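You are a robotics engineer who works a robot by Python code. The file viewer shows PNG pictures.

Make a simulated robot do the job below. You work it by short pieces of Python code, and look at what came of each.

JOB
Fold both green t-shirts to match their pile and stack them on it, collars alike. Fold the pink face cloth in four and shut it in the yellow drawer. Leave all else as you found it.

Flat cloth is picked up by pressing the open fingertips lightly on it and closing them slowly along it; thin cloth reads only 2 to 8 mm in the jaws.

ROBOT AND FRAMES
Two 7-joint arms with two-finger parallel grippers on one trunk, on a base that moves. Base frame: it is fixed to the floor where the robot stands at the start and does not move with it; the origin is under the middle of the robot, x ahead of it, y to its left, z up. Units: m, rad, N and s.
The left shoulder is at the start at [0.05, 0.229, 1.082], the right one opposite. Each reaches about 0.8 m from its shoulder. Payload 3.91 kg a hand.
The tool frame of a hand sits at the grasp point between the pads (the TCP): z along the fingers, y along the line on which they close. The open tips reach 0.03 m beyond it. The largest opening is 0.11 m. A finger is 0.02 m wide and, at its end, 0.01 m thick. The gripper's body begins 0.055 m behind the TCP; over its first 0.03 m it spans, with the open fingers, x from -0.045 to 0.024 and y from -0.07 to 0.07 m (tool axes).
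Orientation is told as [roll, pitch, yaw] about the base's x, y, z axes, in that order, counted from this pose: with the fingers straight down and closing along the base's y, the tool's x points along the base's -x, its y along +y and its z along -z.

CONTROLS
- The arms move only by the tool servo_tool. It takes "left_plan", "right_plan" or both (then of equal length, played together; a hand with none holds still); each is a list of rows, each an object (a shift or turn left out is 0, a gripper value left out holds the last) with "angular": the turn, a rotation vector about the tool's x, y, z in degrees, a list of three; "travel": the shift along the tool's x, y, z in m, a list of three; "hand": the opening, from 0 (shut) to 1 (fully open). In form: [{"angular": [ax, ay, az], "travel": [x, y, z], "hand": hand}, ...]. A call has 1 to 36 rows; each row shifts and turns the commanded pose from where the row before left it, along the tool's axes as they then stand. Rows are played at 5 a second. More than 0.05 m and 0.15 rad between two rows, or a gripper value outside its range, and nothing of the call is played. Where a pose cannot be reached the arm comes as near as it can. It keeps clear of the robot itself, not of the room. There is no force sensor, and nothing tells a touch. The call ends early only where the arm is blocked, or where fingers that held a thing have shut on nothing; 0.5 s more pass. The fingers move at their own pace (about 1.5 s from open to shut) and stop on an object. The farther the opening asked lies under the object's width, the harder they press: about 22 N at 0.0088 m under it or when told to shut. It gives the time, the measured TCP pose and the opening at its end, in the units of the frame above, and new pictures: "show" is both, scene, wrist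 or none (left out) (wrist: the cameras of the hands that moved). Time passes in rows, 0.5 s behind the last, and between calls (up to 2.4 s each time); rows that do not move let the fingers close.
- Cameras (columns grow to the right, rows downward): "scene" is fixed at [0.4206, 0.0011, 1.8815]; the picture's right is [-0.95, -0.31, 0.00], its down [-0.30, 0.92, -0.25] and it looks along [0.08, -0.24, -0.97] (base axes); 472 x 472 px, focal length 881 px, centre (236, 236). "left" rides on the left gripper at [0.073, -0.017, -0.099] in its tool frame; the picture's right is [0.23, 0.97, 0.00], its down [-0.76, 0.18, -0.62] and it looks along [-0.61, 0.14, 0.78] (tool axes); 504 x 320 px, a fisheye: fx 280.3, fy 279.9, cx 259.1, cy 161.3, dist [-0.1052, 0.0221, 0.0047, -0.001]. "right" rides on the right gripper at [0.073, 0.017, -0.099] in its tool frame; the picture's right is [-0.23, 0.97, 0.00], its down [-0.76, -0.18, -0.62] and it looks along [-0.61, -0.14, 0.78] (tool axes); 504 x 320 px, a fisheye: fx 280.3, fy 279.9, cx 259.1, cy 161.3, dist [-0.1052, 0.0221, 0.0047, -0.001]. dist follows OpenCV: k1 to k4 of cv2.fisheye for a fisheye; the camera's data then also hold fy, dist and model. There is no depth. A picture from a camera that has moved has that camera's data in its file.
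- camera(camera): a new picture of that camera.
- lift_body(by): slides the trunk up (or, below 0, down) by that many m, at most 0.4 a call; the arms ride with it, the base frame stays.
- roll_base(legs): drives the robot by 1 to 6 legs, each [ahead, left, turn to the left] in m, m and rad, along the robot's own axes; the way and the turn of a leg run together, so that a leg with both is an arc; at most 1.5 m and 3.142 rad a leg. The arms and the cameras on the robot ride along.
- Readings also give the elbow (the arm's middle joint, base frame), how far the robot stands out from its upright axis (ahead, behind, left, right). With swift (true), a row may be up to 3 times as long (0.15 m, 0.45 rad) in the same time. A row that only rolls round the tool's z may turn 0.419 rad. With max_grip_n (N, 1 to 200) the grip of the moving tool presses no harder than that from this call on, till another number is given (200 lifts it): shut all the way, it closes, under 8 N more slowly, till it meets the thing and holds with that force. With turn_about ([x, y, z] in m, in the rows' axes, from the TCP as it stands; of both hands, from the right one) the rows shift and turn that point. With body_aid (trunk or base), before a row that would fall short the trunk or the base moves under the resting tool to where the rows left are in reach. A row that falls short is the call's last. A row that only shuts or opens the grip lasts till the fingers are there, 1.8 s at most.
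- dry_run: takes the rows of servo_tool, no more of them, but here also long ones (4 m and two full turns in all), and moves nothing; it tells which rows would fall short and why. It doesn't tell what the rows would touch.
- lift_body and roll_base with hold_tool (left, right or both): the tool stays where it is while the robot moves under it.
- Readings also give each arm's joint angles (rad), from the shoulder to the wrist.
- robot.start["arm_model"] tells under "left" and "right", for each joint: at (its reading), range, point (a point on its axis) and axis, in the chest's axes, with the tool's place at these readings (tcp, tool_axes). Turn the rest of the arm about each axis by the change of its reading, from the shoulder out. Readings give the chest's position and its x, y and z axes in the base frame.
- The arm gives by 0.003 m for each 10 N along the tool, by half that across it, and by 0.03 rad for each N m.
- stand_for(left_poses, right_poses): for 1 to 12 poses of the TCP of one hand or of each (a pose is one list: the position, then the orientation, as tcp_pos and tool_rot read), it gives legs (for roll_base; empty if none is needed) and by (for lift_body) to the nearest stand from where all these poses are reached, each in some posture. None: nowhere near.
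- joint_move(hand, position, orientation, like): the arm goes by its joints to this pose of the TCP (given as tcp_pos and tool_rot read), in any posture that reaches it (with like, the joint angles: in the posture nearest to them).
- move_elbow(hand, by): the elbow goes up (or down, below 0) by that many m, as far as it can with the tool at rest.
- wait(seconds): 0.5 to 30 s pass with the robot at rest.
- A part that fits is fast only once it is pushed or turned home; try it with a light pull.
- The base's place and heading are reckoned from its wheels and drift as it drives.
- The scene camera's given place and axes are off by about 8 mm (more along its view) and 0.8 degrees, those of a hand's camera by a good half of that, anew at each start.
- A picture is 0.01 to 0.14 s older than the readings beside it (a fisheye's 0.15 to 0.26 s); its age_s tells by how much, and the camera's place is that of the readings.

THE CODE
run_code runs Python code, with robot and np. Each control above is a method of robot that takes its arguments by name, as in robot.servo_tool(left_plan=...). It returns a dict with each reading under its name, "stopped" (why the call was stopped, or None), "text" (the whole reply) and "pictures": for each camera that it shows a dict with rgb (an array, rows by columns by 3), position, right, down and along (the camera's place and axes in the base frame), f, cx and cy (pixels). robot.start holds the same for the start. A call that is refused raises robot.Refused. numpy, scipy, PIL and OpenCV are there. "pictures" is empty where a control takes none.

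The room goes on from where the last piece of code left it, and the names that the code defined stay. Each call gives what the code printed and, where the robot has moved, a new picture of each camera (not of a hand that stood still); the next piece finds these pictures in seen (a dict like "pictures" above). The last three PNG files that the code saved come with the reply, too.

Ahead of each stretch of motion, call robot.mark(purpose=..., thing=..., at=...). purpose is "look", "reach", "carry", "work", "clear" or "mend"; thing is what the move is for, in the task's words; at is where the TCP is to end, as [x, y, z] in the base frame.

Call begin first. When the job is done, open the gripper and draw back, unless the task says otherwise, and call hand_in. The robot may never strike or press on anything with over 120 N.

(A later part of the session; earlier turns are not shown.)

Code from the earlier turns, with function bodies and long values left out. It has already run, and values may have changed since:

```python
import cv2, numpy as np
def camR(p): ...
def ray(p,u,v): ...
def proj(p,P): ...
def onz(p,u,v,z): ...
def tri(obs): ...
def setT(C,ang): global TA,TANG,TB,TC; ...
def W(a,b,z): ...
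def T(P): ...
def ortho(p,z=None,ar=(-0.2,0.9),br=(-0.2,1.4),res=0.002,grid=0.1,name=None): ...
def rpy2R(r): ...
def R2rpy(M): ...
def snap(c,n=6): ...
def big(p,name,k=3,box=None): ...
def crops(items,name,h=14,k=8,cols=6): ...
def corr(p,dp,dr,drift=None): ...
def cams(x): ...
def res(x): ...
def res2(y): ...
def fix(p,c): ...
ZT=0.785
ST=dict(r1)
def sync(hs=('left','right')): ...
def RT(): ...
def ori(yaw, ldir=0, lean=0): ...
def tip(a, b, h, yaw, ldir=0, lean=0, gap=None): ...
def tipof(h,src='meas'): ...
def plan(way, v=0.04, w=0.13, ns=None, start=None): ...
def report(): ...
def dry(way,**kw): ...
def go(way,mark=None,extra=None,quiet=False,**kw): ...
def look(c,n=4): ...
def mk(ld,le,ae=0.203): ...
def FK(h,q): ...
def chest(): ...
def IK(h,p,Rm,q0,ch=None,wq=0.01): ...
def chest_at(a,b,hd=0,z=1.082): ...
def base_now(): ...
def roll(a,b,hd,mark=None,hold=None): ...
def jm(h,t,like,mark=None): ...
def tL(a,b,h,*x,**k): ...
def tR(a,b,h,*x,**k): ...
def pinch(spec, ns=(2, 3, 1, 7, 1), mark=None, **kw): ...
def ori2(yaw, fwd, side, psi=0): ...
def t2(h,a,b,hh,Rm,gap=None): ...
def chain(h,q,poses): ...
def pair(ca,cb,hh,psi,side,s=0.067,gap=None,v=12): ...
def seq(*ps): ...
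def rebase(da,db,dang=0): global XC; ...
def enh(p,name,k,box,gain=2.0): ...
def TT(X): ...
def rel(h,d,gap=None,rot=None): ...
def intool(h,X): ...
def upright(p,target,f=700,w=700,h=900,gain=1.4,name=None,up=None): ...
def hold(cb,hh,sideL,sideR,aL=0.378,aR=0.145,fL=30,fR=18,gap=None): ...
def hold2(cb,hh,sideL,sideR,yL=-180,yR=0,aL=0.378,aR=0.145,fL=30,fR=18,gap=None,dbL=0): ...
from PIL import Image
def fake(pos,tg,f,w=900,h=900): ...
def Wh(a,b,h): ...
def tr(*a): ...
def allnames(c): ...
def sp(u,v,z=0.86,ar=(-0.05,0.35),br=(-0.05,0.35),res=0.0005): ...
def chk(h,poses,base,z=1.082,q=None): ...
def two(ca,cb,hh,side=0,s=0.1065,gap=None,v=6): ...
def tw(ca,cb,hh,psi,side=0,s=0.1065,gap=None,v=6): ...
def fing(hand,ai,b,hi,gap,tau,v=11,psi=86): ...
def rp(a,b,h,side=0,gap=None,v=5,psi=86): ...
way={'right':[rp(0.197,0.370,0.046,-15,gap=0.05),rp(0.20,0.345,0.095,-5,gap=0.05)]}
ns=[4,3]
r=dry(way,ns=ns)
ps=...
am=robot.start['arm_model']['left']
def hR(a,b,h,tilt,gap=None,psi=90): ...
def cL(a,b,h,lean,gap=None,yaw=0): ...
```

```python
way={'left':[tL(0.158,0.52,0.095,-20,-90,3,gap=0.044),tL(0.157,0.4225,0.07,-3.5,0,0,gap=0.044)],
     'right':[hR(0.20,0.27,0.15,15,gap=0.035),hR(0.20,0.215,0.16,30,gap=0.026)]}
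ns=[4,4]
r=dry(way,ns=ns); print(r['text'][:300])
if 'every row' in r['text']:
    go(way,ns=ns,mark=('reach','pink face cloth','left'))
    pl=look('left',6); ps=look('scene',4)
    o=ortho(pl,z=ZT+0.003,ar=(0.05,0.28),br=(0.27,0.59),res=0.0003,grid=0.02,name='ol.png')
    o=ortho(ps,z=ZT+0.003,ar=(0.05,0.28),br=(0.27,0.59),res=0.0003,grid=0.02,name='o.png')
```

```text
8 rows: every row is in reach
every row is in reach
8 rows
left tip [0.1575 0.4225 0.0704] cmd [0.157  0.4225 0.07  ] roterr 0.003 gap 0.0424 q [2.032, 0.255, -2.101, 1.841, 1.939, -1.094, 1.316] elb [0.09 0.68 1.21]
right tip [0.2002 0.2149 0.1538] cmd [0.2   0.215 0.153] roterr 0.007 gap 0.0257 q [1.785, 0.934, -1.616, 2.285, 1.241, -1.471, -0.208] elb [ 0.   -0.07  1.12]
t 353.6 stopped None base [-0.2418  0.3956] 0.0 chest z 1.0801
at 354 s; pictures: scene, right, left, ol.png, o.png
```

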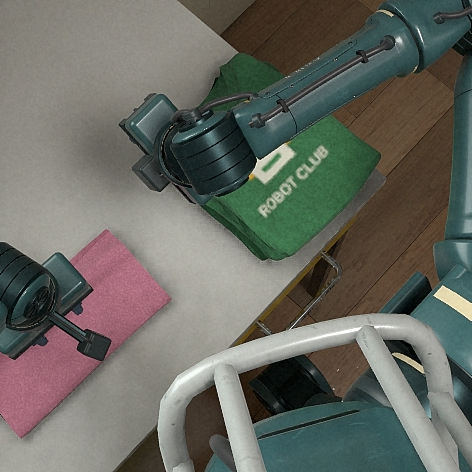

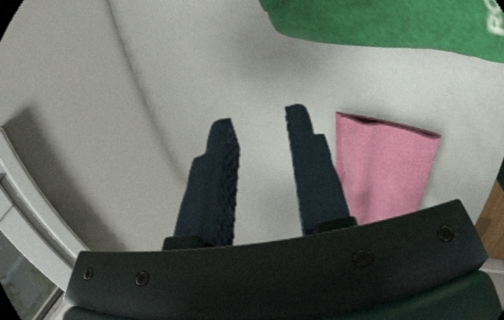

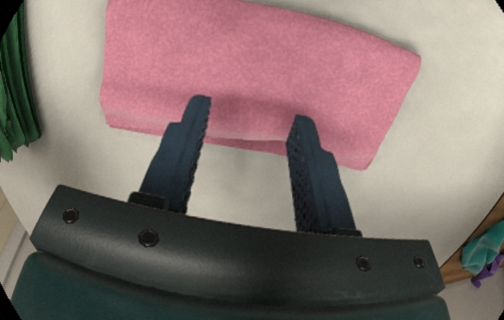

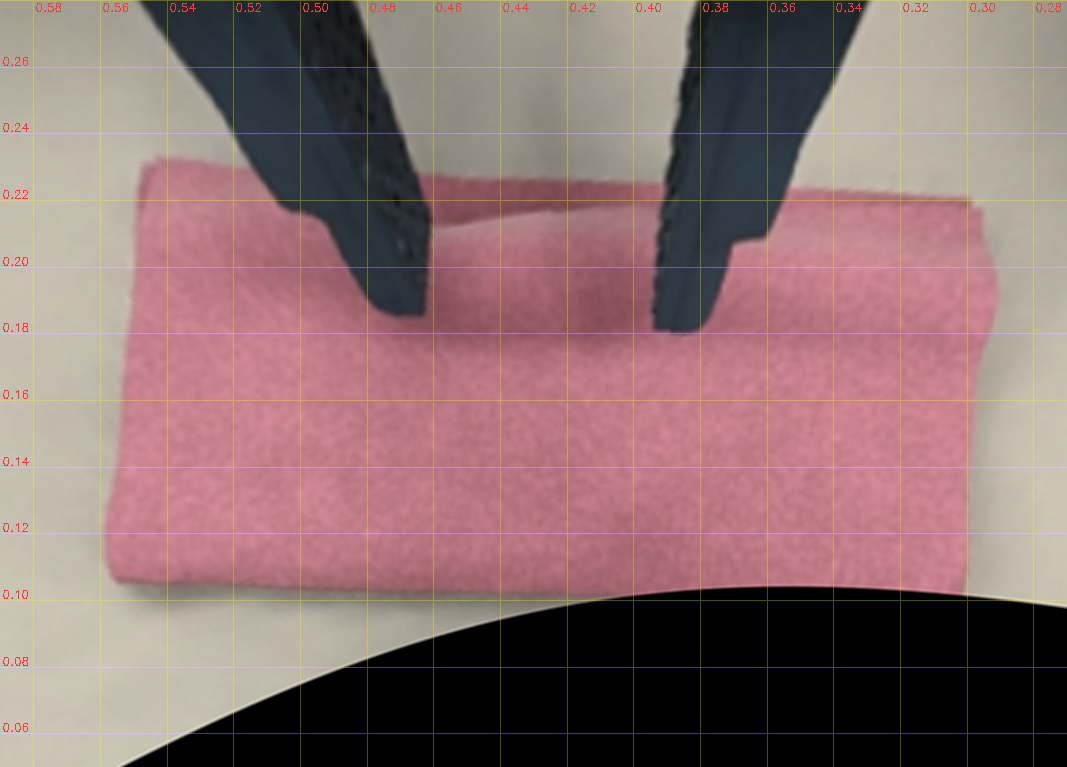

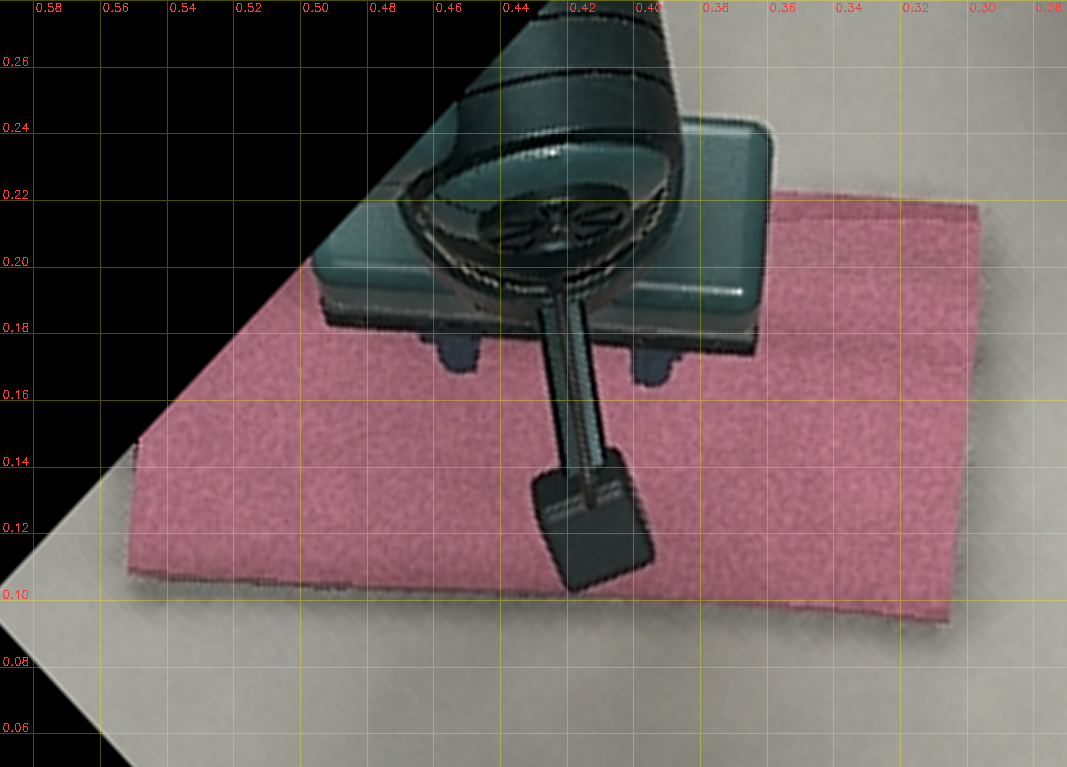

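```python
a0,b0=0.158,0.4217
way={'left':[tL(a0,b0,0.016,-3.3,0,0),tL(a0,b0,0.0005,-3.3,0,0),(None,None,None),tL(a0,b0,0.0005,-3.3,0,0,gap=0),(None,None,0)]}
ns=[3,3,1,8,1]
r=dry(way,ns=ns); print(r['text'][:300])
if 'every row' in r['text']:
    go(way,ns=ns,mark=('reach','pink face cloth'))
    pl=look('left'); pr=look('right')
    enh(pl,'e.png',3,(60,0,460,260),gain=1.1)
    ur=upright(pr,W(0.16,0.42,ZT+0.01),f=1000,w=900,h=700,name='ur.png',gain=1.1)
```

```text
16 rows: every row is in reach
every row is in reach
16 rows
left tip [0.1585 0.4206 0.004 ] cmd [0.158  0.4217 0.0005] roterr 0.010 gap 0.0081 q [1.913, 0.201, -2.194, 1.813, 1.806, -0.97, 1.382] elb [0.1  0.67 1.17]
right tip [0.1996 0.2144 0.1545] cmd [0.2   0.215 0.153] roterr 0.006 gap 0.0257 q [1.785, 0.934, -1.616, 2.283, 1.241, -1.473, -0.206] elb [ 0.   -0.07  1.12]
t 358.4 stopped None base [-0.2418  0.3956] 0.0 chest z 1.0812
at 358 s; pictures: scene, left, e.png, ur.png
```

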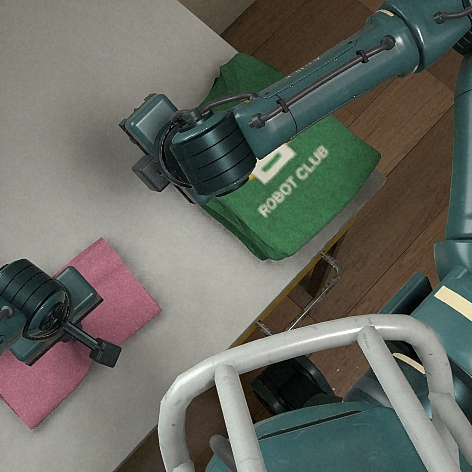

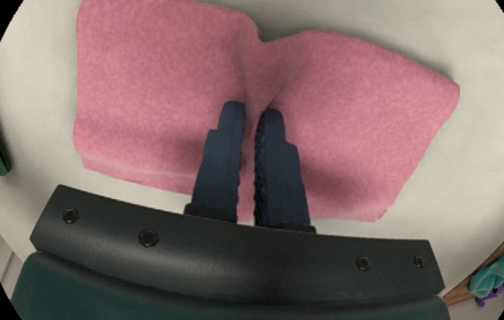

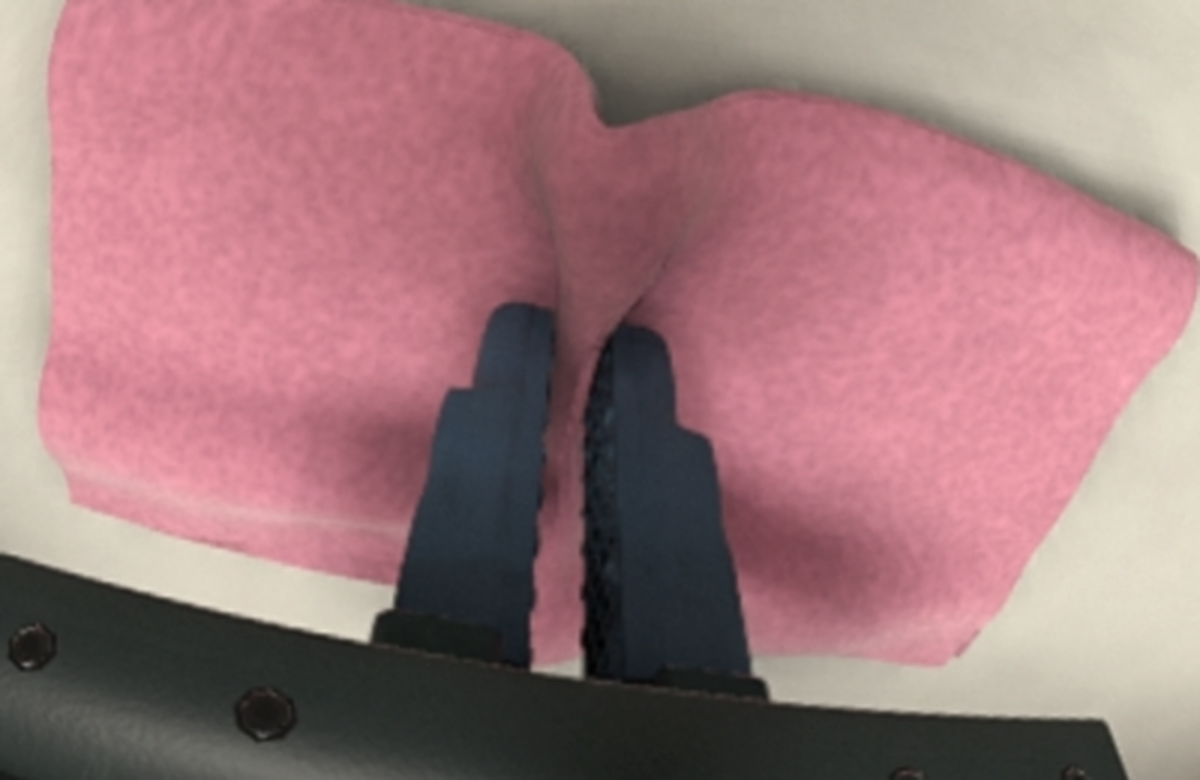

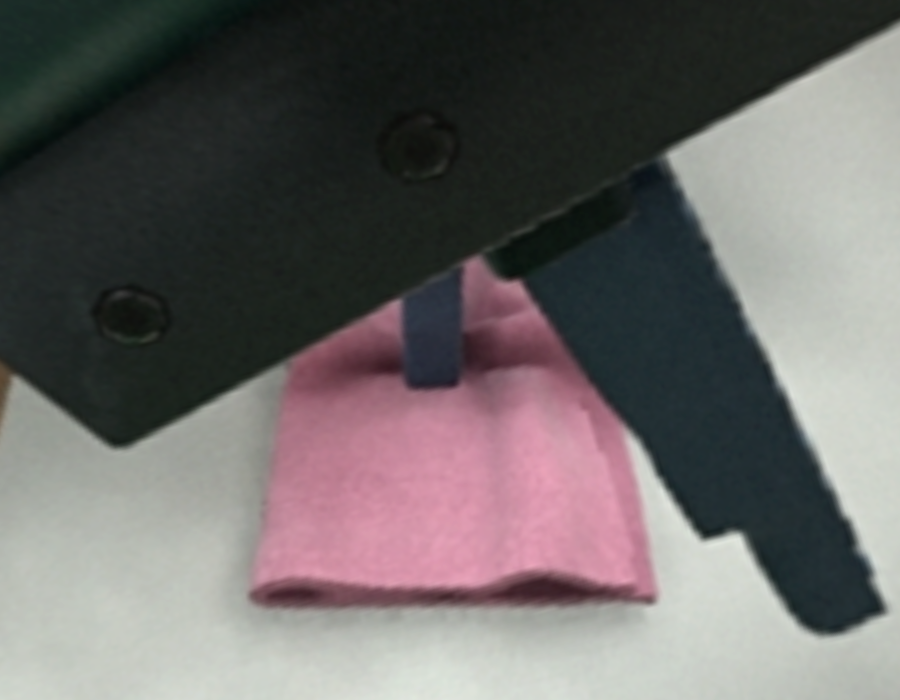

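```python
way={'left':[tL(0.158,0.4217,0.07,-3,0,0),tL(0.158,0.425,0.15,0,0,0)]}
ns=[4,4]
r=dry(way,ns=ns); print(r['text'][:300])
if 'every row' in r['text']:
    go(way,ns=ns,mark=('work','pink face cloth'))
    pl=look('left'); pr=look('right')
    enh(pl,'e.png',3,(60,0,460,260),gain=1.1)
    ur=upright(pr,W(0.16,0.42,ZT+0.08),f=700,w=900,h=700,name='ur.png',gain=1.1)
```

```text
8 rows: every row is in reach
every row is in reach
8 rows
left tip [0.1581 0.4254 0.1512] cmd [0.158 0.425 0.15 ] roterr 0.006 gap 0.0076 q [2.171, 0.305, -2.009, 1.815, 2.098, -1.241, 1.29] elb [0.06 0.7  1.24]
right tip [0.2    0.2145 0.1543] cmd [0.2   0.215 0.153] roterr 0.006 gap 0.0257 q [1.787, 0.934, -1.614, 2.283, 1.244, -1.475, -0.208] elb [ 0.   -0.07  1.12]
t 360.5 stopped None base [-0.2418  0.3956] 0.0 chest z 1.0798
at 361 s; pictures: scene, left, e.png, ur.png
```

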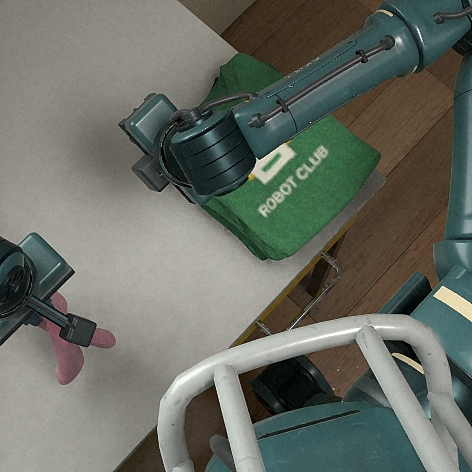

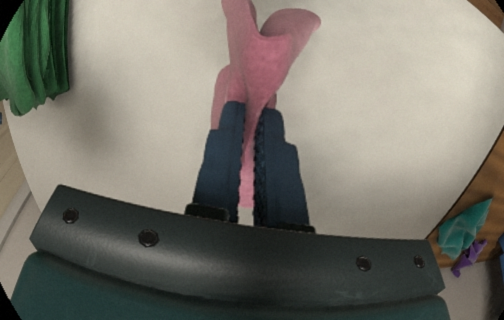

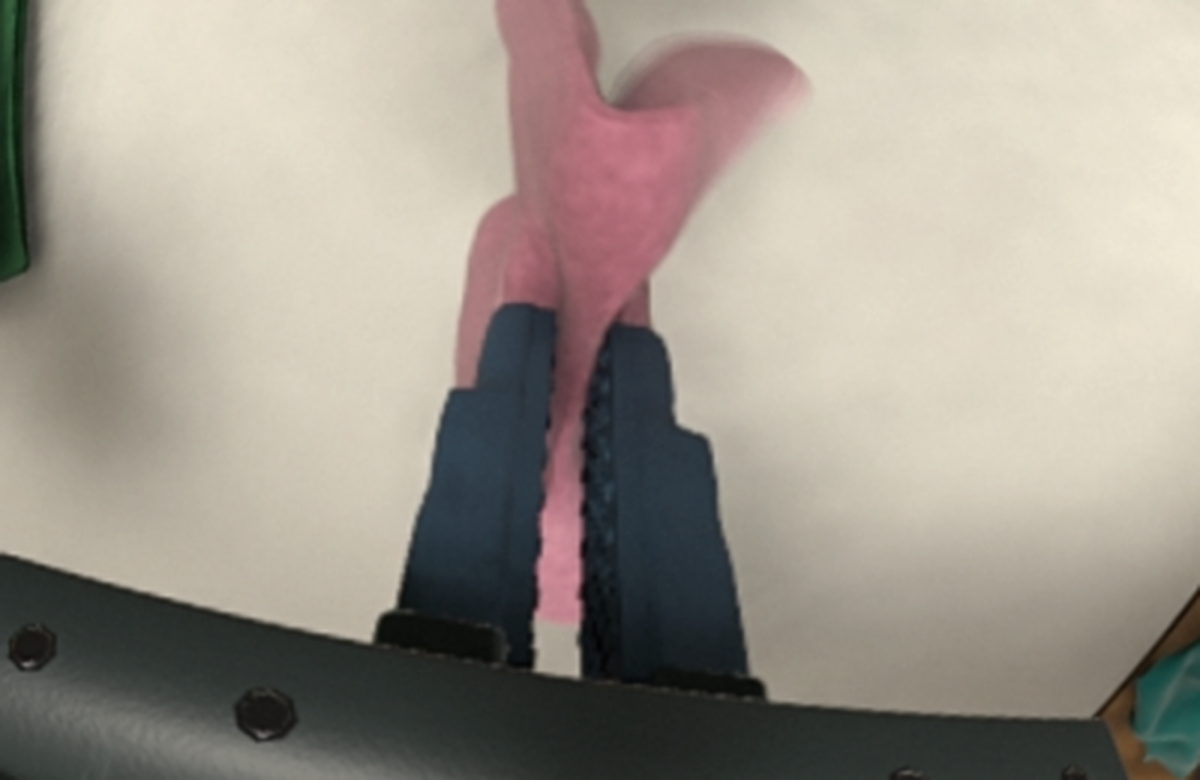

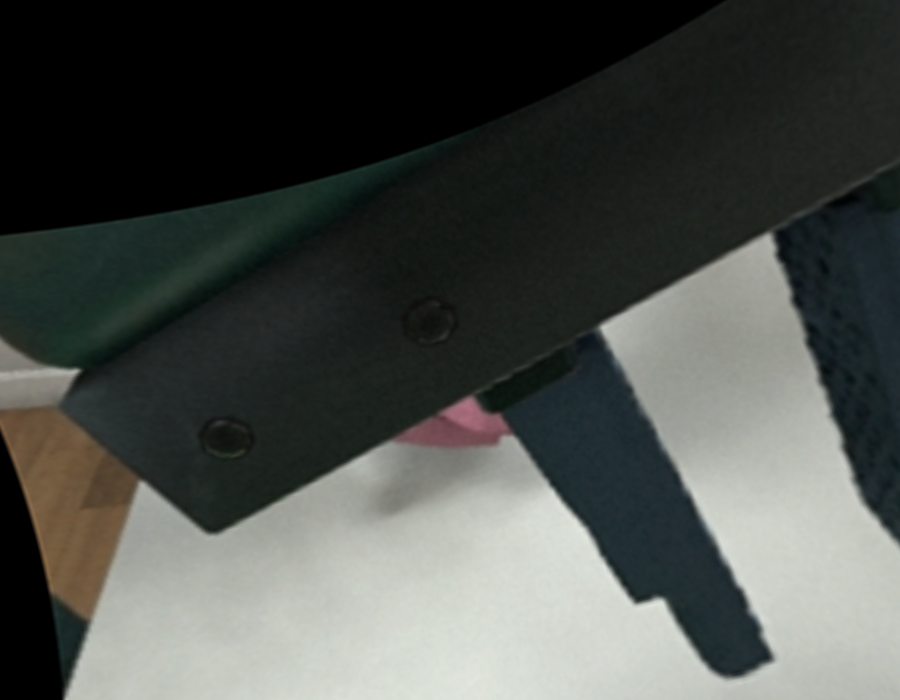

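```python
ps=look('scene',6); pl=look('left',6)
enh(ps,'e.png',6,(0,260,150,410),gain=1.2)
ul=upright(pl,W(0.158,0.425,ZT+0.09),f=600,w=800,h=800,name='ul.png',gain=1.1,up=W(1,0,0)-W(0,0,0))
print(TT(pl['position']))
```

```text
[0.087 0.413 0.279]
at 363 s; pictures: e.png, ul.png
```

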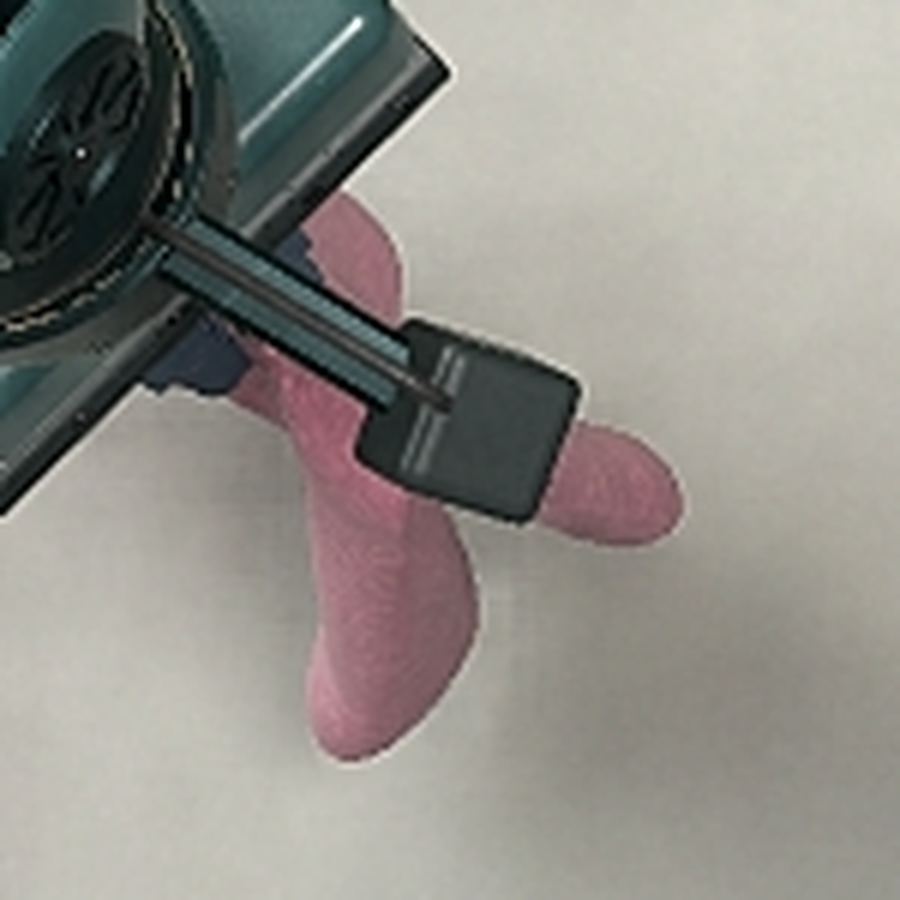

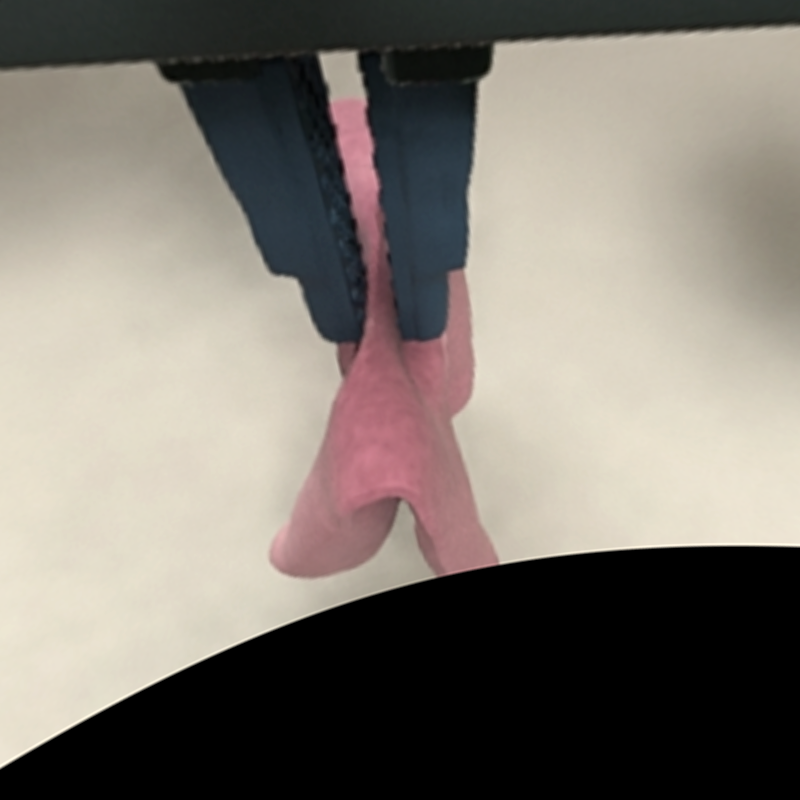

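```python
print('start',T(np.array([0,0,0.])))
B=(-0.52,0.24,0); z=1.08
chk('right',[hR(-0.08,0.06,0.16,30),hR(-0.07,0.17,0.0,48),hR(-0.025,0.18,-0.045,48),hR(-0.12,0.18,-0.045,38),hR(-0.21,0.18,-0.045,25),hR(-0.22,0.10,0.06,20),hR(-0.2,0.0,0.1,20)],B,z)
chk('left',[cL(-0.12,0.27,0.15,0),cL(-0.09,0.12,0.08,40),cL(-0.09,0.16,0.03,40),cL(-0.09,0.2,0.0,35),cL(-0.09,0.24,-0.065,18)],B,z)
for k,p in robot.start['pictures'].items():
    print(k,p['rgb'].shape)
Image.fromarray(robot.start['pictures']['scene']['rgb']).resize((944,944),Image.LANCZOS).save('s0.png')
```

```text
start [-0.5118  0.2126  0.    ]
right [ 1.78  0.94 -1.62  2.29  1.24 -1.47 -0.2 ] [np.float64(0.0), np.float64(0.0)]
right [ 1.33  0.49 -1.91  2.15  0.31 -1.54  0.31] [np.float64(0.0), np.float64(0.0)]
right [ 1.28  0.43 -1.93  1.91  0.27 -1.37  0.29] [np.float64(0.0), np.float64(0.0)]
right [ 1.25  0.44 -1.92  2.16  0.41 -1.55  0.34] [np.float64(0.0), np.float64(0.0)]
right [ 1.2   0.43 -1.88  2.32  0.61 -1.66  0.4 ] [np.float64(0.0), np.float64(0.0)]
right [ 1.31  0.74 -1.48  2.51  1.1  -1.76  0.15] [np.float64(0.0156), np.float64(0.0686)]
right [ 1.35  1.26 -1.29  2.51  1.34 -1.57 -0.34] [np.float64(0.0171), np.float64(0.0791)]
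left [ 2.17  0.29 -2.01  1.8   2.1  -1.24  1.29] [np.float64(0.0), np.float64(0.0)]
left [ 1.74  0.28 -1.93  1.69  1.96 -0.58  1.19] [np.float64(0.0), np.float64(0.0)]
left [ 1.66  0.38 -1.99  1.73  1.91 -0.51  1.11] [np.float64(0.0), np.float64(0.0)]
left [ 1.66  0.42 -2.06  1.75  1.88 -0.54  1.09] [np.float64(0.0), np.float64(0.0)]
left [ 1.68  0.28 -2.22  1.67  1.76 -0.65  1.24] [np.float64(0.0), np.float64(0.0)]
scene (472, 472, 3)
right (320, 504, 3)
left (320, 504, 3)
at 363 s; pictures: s0.png
```

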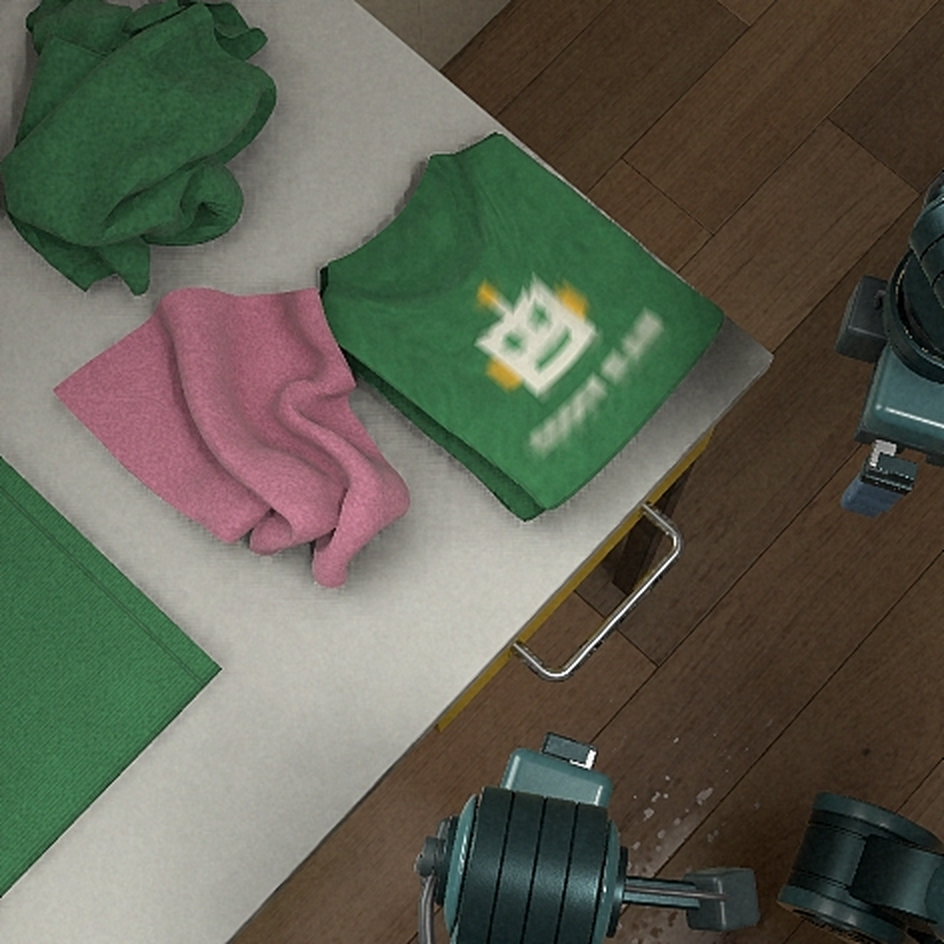

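```python
roll(-0.52,0.245,0,mark=('carry','pink face cloth',[float(x) for x in W(-0.12,0.275,ZT+0.18)]))
ps=look('scene',6); pl=look('left'); pr=look('right')
o=ortho(ps,z=ZT,ar=(-0.3,0.3),br=(-0.1,0.5),res=0.0007,grid=0.05,name='o.png')
o=ortho(pr,z=ZT,ar=(-0.3,0.3),br=(-0.1,0.5),res=0.0007,grid=0.05,name='or.png')
o=ortho(pl,z=ZT,ar=(-0.3,0.3),br=(-0.1,0.5),res=0.0007,grid=0.05,name='ol.png')
```

```text
left tip [-0.1122  0.2742  0.1502] cmd [-0.1122  0.2742  0.1502] roterr 0.000 gap 0.0076 q [2.169, 0.304, -2.011, 1.813, 2.096, -1.239, 1.29] elb [-0.21  0.55  1.24]
right tip [-0.0696  0.0643  0.1542] cmd [-0.0696  0.0643  0.1542] roterr 0.000 gap 0.0257 q [1.785, 0.937, -1.614, 2.288, 1.239, -1.47, -0.202] elb [-0.26 -0.23  1.12]
t 364.9 stopped None base [-0.5109  0.2384] 0.3 chest z 1.0799
at 366 s; pictures: scene, right, left, o.png, or.png, ol.png
```

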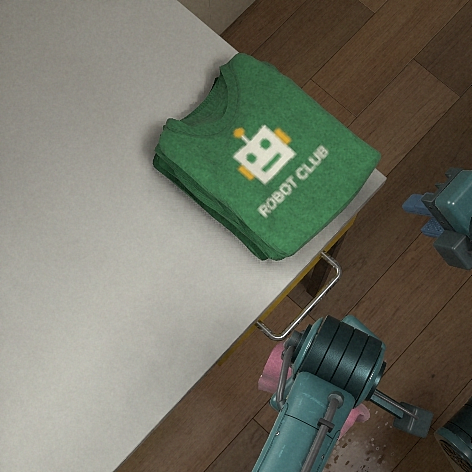

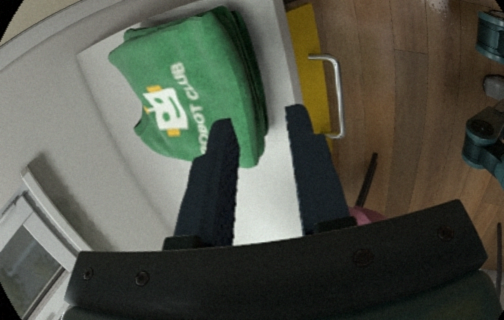

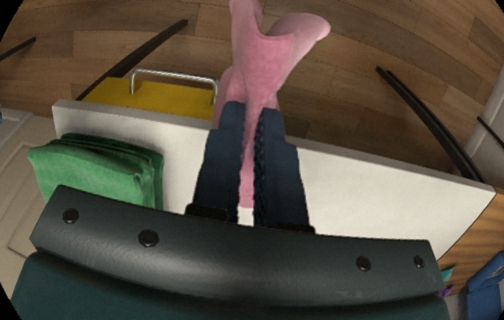

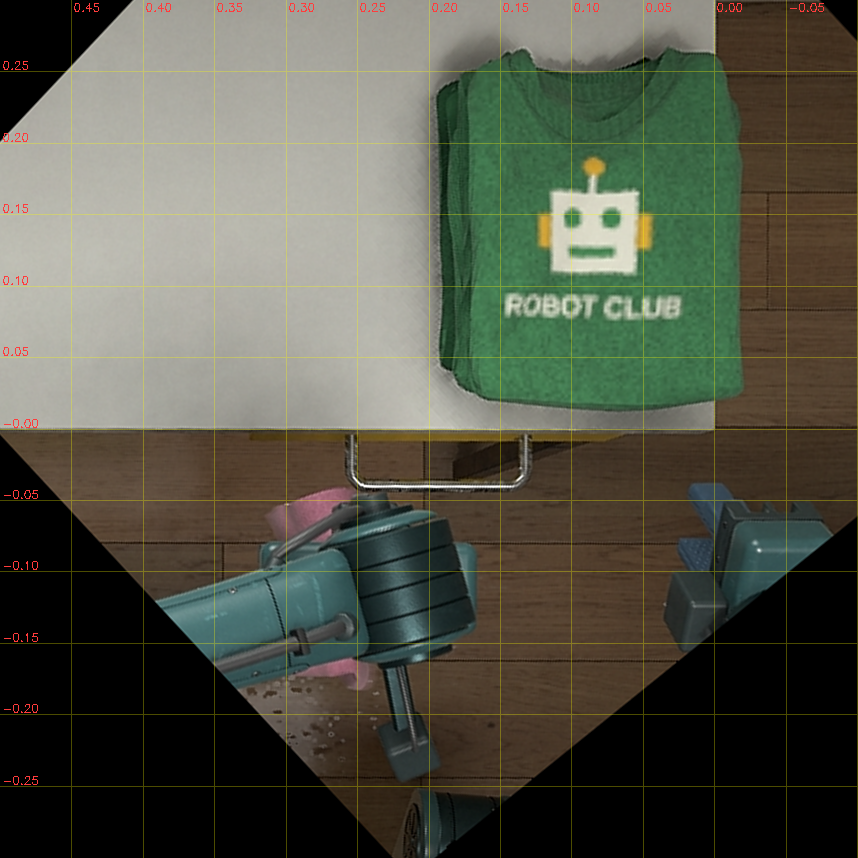

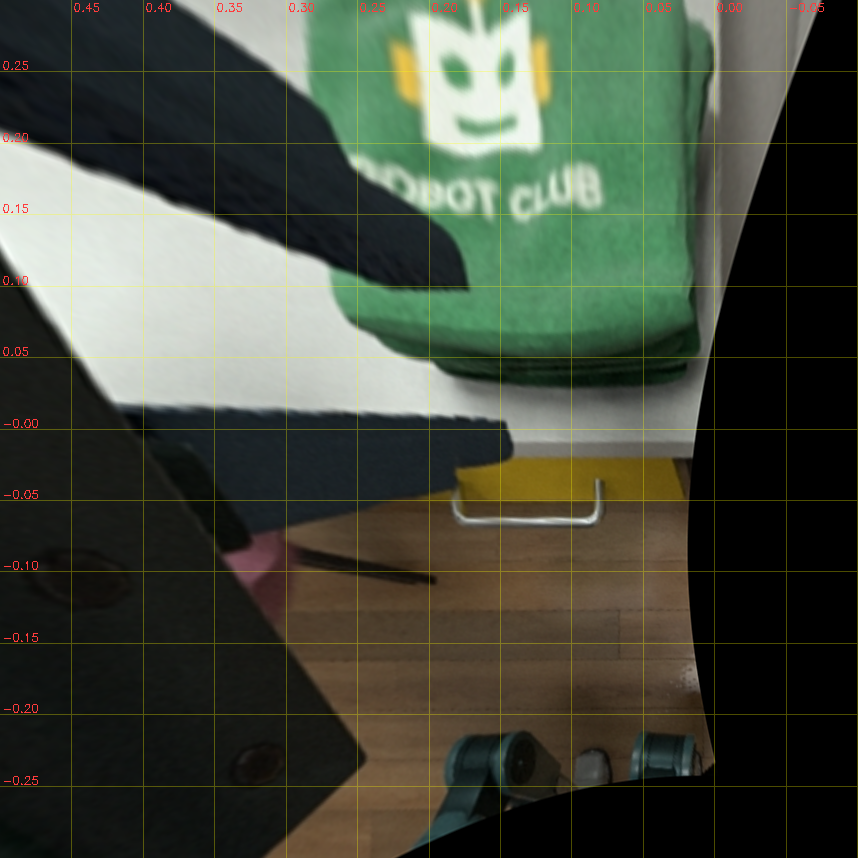

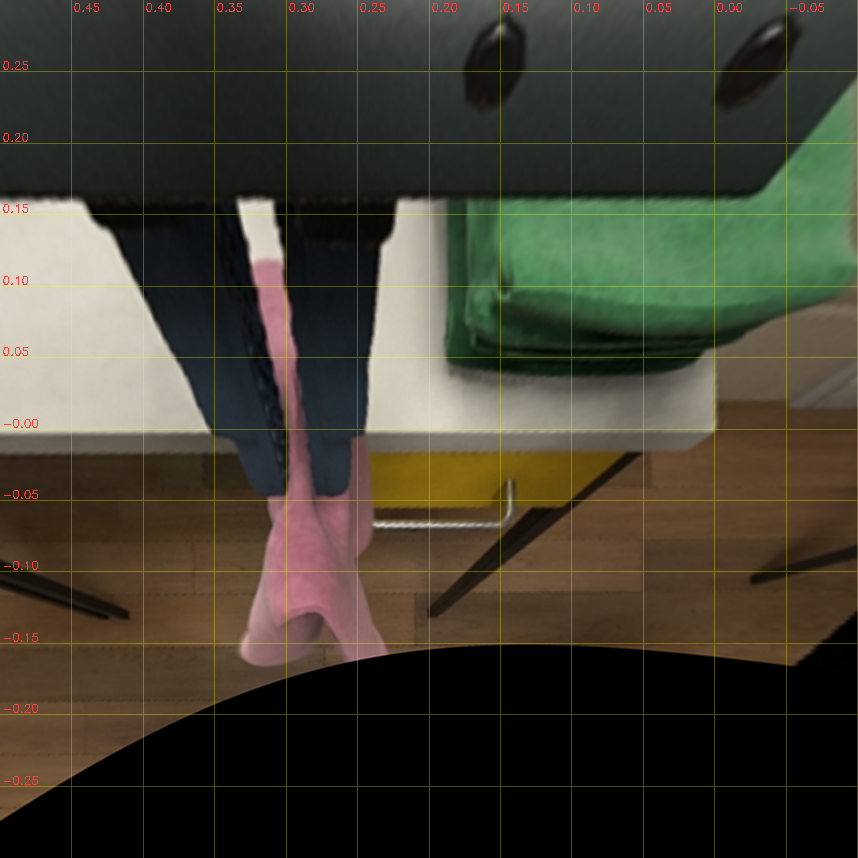

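```python
def op(p,u,v,z=ZT,ar=(-0.3,0.3),br=(-0.1,0.5),res=0.0007):
    q=proj(p,W(ar[1]-v*res,br[1]-u*res,z)); return (p,q[0],q[1])
print(TT(pl['position']),TT(pr['position']))
print('post base'); tr(op(pr,598,481),op(pl,512,482)); tr(op(pr,598,481),op(ps,526,436)); tr(op(pl,512,482),op(ps,526,436))
print('bar right corner'); tr(op(pr,595,517),op(pl,508,520)); tr(op(pr,595,517),op(ps,522,482)); tr(op(pl,508,520),op(ps,522,482))
print('bar left corner'); tr(op(pr,460,516),op(ps,356,482))
print('front bottom right'); tr(op(pr,686,499),op(pl,560,507))
enh(pr,'e.png',6,(250,0,380,160),gain=1.5)
enh(pl,'e2.png',6,(50,50,230,140),gain=1.5)
```

```text
[-0.184  0.261  0.279] [-0.147 -0.013  0.254]
post base
[-0.001  0.11  -0.075] ([0.0027, 0.0027],)
[ 0.002  0.112 -0.085] ([0.0016, 0.0016],)
[ 0.001  0.112 -0.073] ([0.0018, 0.0018],)
bar right corner
[-0.034  0.113 -0.076] ([0.0024, 0.0024],)
[-0.033  0.115 -0.084] ([0.0011, 0.0011],)
[-0.033  0.116 -0.071] ([0.0014, 0.0014],)
bar left corner
[-0.032  0.24  -0.083] ([0.0007, 0.0007],)
front bottom right
[ 0.003  0.037 -0.131] ([0.0021, 0.0021],)
at 366 s; pictures: e.png, e2.png
```

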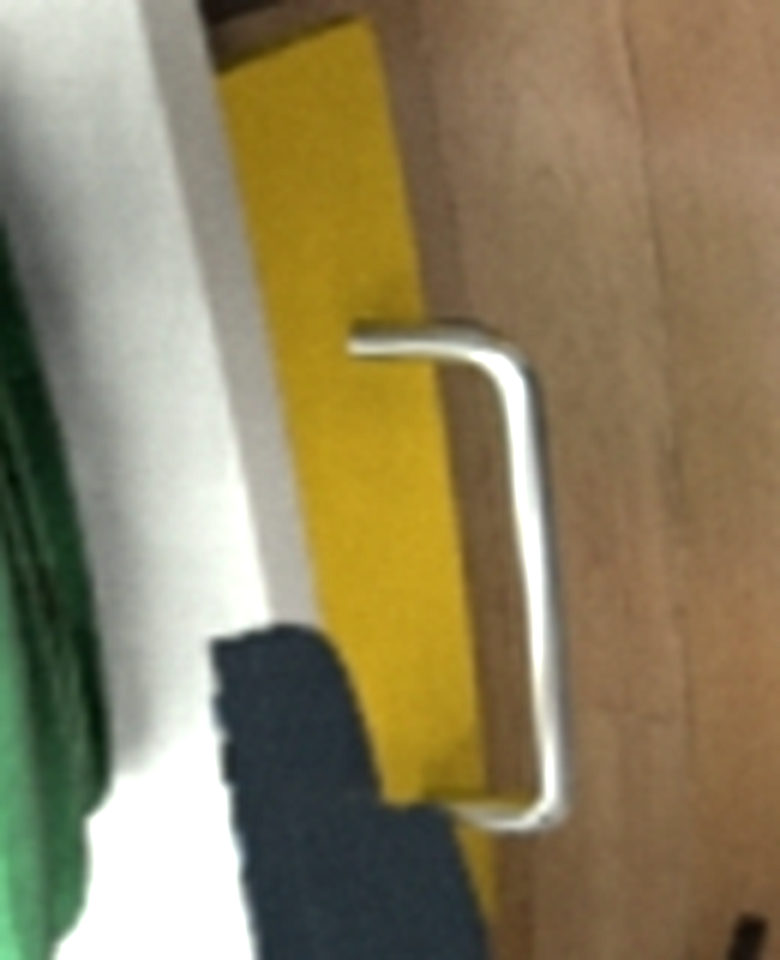

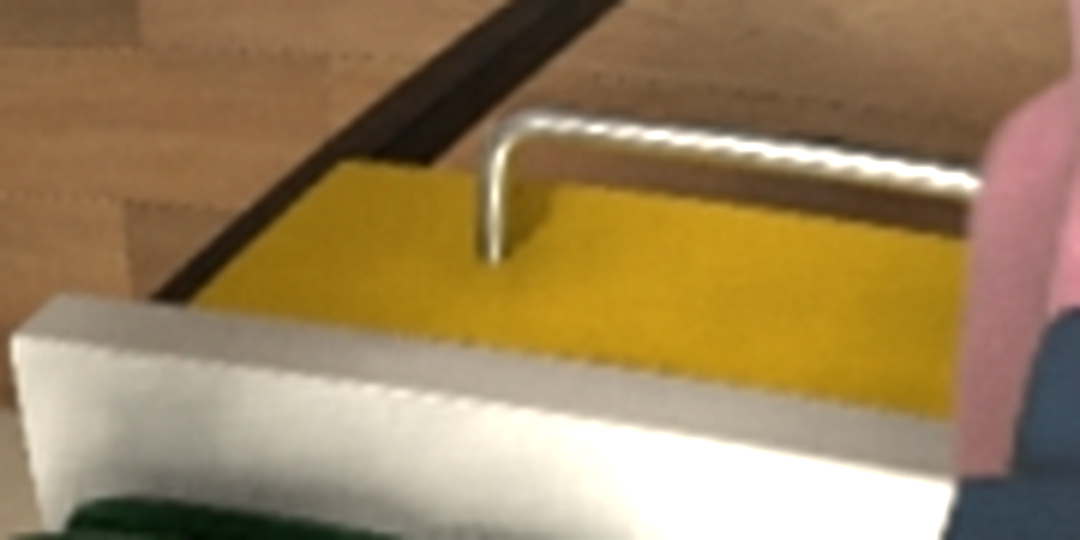

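```python
def hB(ab,hb,b,tilt,depth,gap=None):
    t=np.radians(tilt); return hR(ab+depth*np.sin(t),b,hb-depth*np.cos(t),tilt,gap)
way={'right':[hR(-0.085,0.125,0.03,45,gap=0.03),hB(-0.038,-0.077,0.168,55,-0.022,gap=0.03)]}
ns=[5,5]
r=dry(way,ns=ns); print(r['text'][:300])
pr_old=pr
if 'every row' in r['text']:
    go(way,ns=ns,mark=('reach','yellow drawer'))
    pr=look('right',6); pl=look('left',4); ps=look('scene',4)
    enh(pr,'e.png',3,(100,0,440,260),gain=1.4)
    enh(pl,'e2.png',4,(50,0,300,160),gain=1.4)
```

```text
10 rows: every row is in reach
every row is in reach
10 rows
left tip [-0.1131  0.2736  0.1507] cmd [-0.1122  0.2742  0.1502] roterr 0.000 gap 0.0076 q [2.169, 0.304, -2.009, 1.813, 2.098, -1.241, 1.29] elb [-0.21  0.55  1.24]
right tip [-0.0566  0.1677 -0.0716] cmd [-0.056   0.168  -0.0714] roterr 0.003 gap 0.0286 q [1.197, 0.433, -2.058, 1.997, 0.023, -1.513, 0.44] elb [-0.19 -0.1   0.97]
t 370.3 stopped None base [-0.51   0.238] 0.4 chest z 1.0795
at 370 s; pictures: scene, right, e.png, e2.png
```

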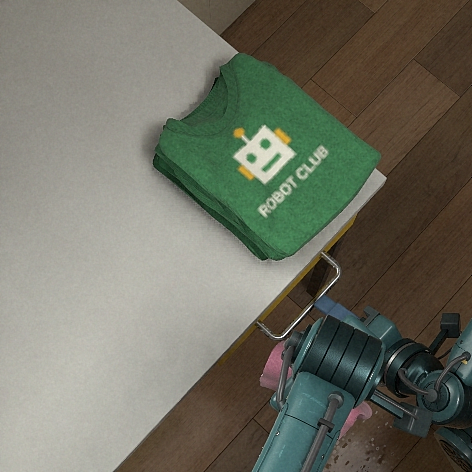

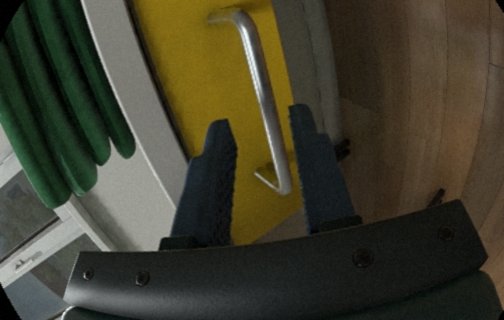

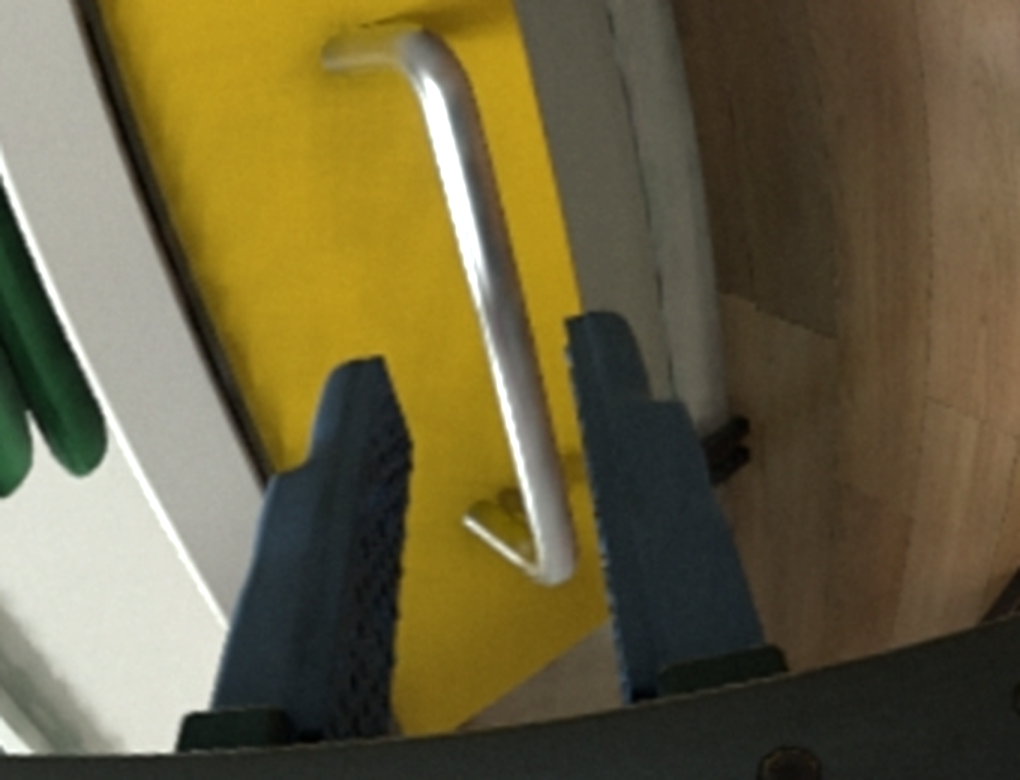

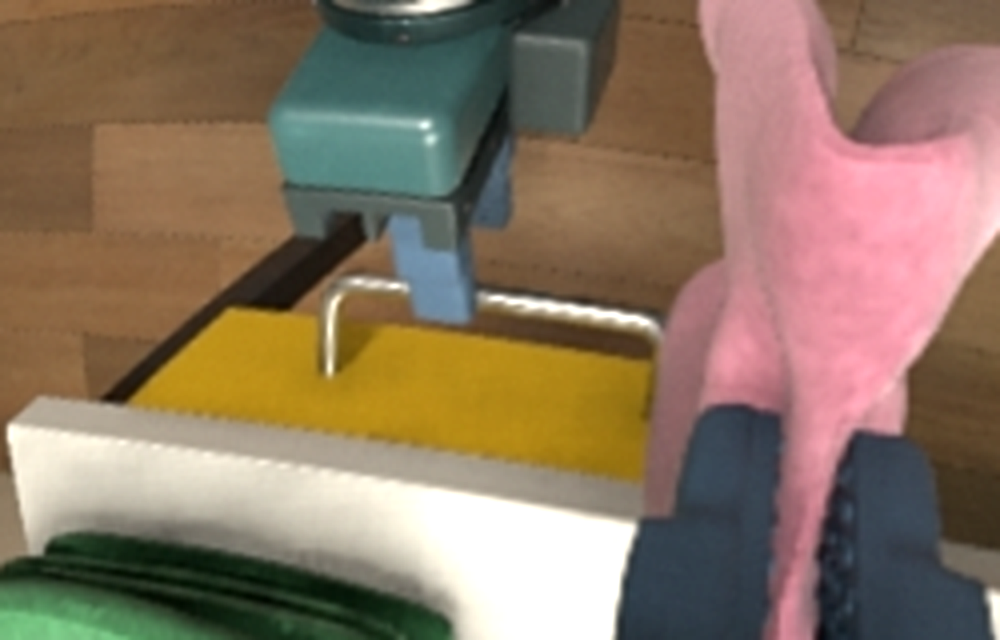

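```python
def plane(p,pts):
    d=[ray(p,*x) for x in pts]
    d=[x[1] if isinstance(x,tuple) else x for x in d]
    n=np.cross(d[0],d[-1]); n/=np.linalg.norm(n); return n,n@np.array(p['position'])
n1,c1=plane(pr,[(100+452/3-.33,130/3-.33),(100+547/3-.33,500/3-.33)])
n2,c2=plane(pr_old,[(250+522/6-.42,430/6-.42),(250+553/6-.42,770/6-.42)])
ub=W(0,1,0)-W(0,0,0)
X=np.linalg.solve(np.array([n1,n2,ub]),np.array([c1,c2,ub@W(0,0.168,0)]))
print(TT(X), intool('right',X))
n3,c3=plane(pl,[(50+380/4-.38,287/4-.38),(50+620/4-.38,319/4-.38)])
X3=np.linalg.solve(np.array([n1,n3,ub]),np.array([c1,c3,ub@W(0,0.168,0)])); print(TT(X3),intool('right',X3))
print('left post',end=' '); tr((pr,100+470/3,518/3),op(ps,352,436))
print('right post',end=' '); tr((pr,100+330/3,55/3),op(pr_old,598,481))
```

```text
[-0.035  0.168 -0.091] [-0.0004  0.0035  0.0583]
[-0.025  0.168 -0.097] [-0.0004  0.0025  0.0699]
left post [ 0.002  0.243 -0.086] ([0.0016, 0.0016],)
right post [ 0.001  0.112 -0.087] ([0.0016, 0.0016],)
at 370 s; pictures: none, as the robot has not moved
```

```python
ab,hb,bb=-0.0355,-0.0828,0.169
way={'right':[hB(ab,hb,bb,55,0.014,gap=0.028),(None,None,0)]}
r=dry(way,ns=[4,1]); print(r['text'][:200])
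go(way,ns=[4,1],mark=('reach','yellow drawer'))
g=ST['right_finger_gap']
way={'right':[hB(ab-0.03,hb,bb,53,0.014),hB(ab-0.15,hb,bb,38,0.014)]}
r=dry(way,ns=[4,9]); print(r['text'][:200])
if 0.004<g<0.014 and 'every row' in r['text']:
    go(way,ns=[4,9],mark=('work','yellow drawer'))
pr=look('right',4); pl=look('left',4); ps=look('scene',4)
enh(pl,'e2.png',3,(0,0,400,200),gain=1.4)
```

```text
5 rows: every row is in reach
every row is in reach
5 rows
left tip [-0.1132  0.2738  0.1505] cmd [-0.1122  0.2742  0.1502] roterr 0.000 gap 0.0076 q [2.169, 0.304, -2.011, 1.813, 2.098, -1.239, 1.29] elb [-0.21  0.55  1.24]
right tip [-0.0248  0.1685 -0.0968] cmd [-0.024   0.169  -0.0978] roterr 0.006 gap 0.0097 q [1.171, 0.41, -2.051, 1.841, 0.003, -1.388, 0.435] elb [-0.2  -0.1   0.96]
t 372.1 stopped None base [-0.51    0.2381] 0.4 chest z 1.0795
13 rows: every row is in reach
every row is in reach
13 rows
left tip [-0.1132  0.2736  0.1506] cmd [-0.1122  0.2742  0.1502] roterr 0.000 gap 0.0076 q [2.168, 0.304, -2.011, 1.815, 2.094, -1.237, 1.292] elb [-0.21  0.55  1.24]
right tip [-0.1768  0.1665 -0.0986] cmd [-0.1769  0.169  -0.1008] roterr 0.017 gap 0.0097 q [1.096, 0.426, -2.07, 2.21, 0.187, -1.653, 0.466] elb [-0.21 -0.1   0.94]
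t 375.2 stopped None base [-0.5101  0.2379] 0.4 chest z 1.0807
at 375 s; pictures: scene, right, e2.png
```

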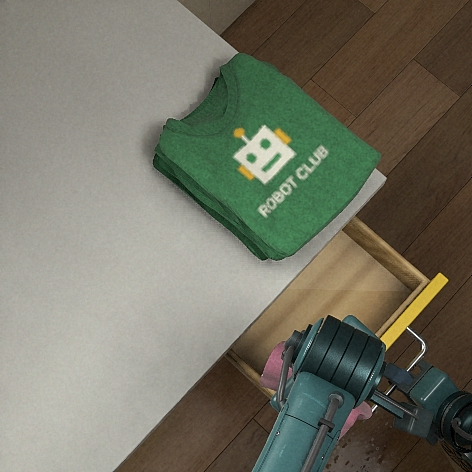

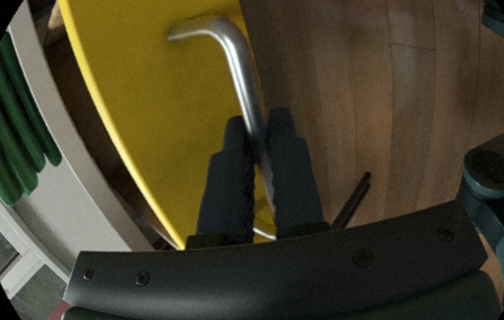

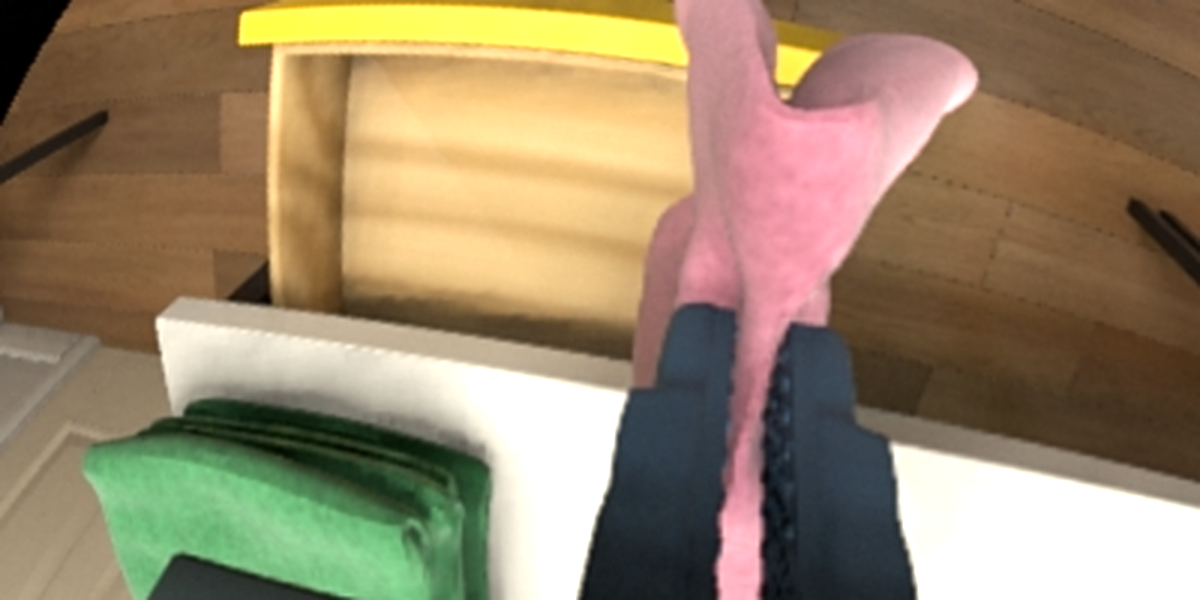

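```python
enh(ps,'e.png',4,(210,180,470,440),gain=1.5)
pl=look('left',6)
o=ortho(pl,z=ZT-0.12,ar=(-0.25,0.15),br=(-0.05,0.4),res=0.0005,grid=0.05,name='ol.png')
o=ortho(ps,z=ZT-0.12,ar=(-0.25,0.15),br=(-0.05,0.4),res=0.0005,grid=0.05,name='o.png')
```

```text
at 375 s; pictures: e.png, ol.png, o.png
```

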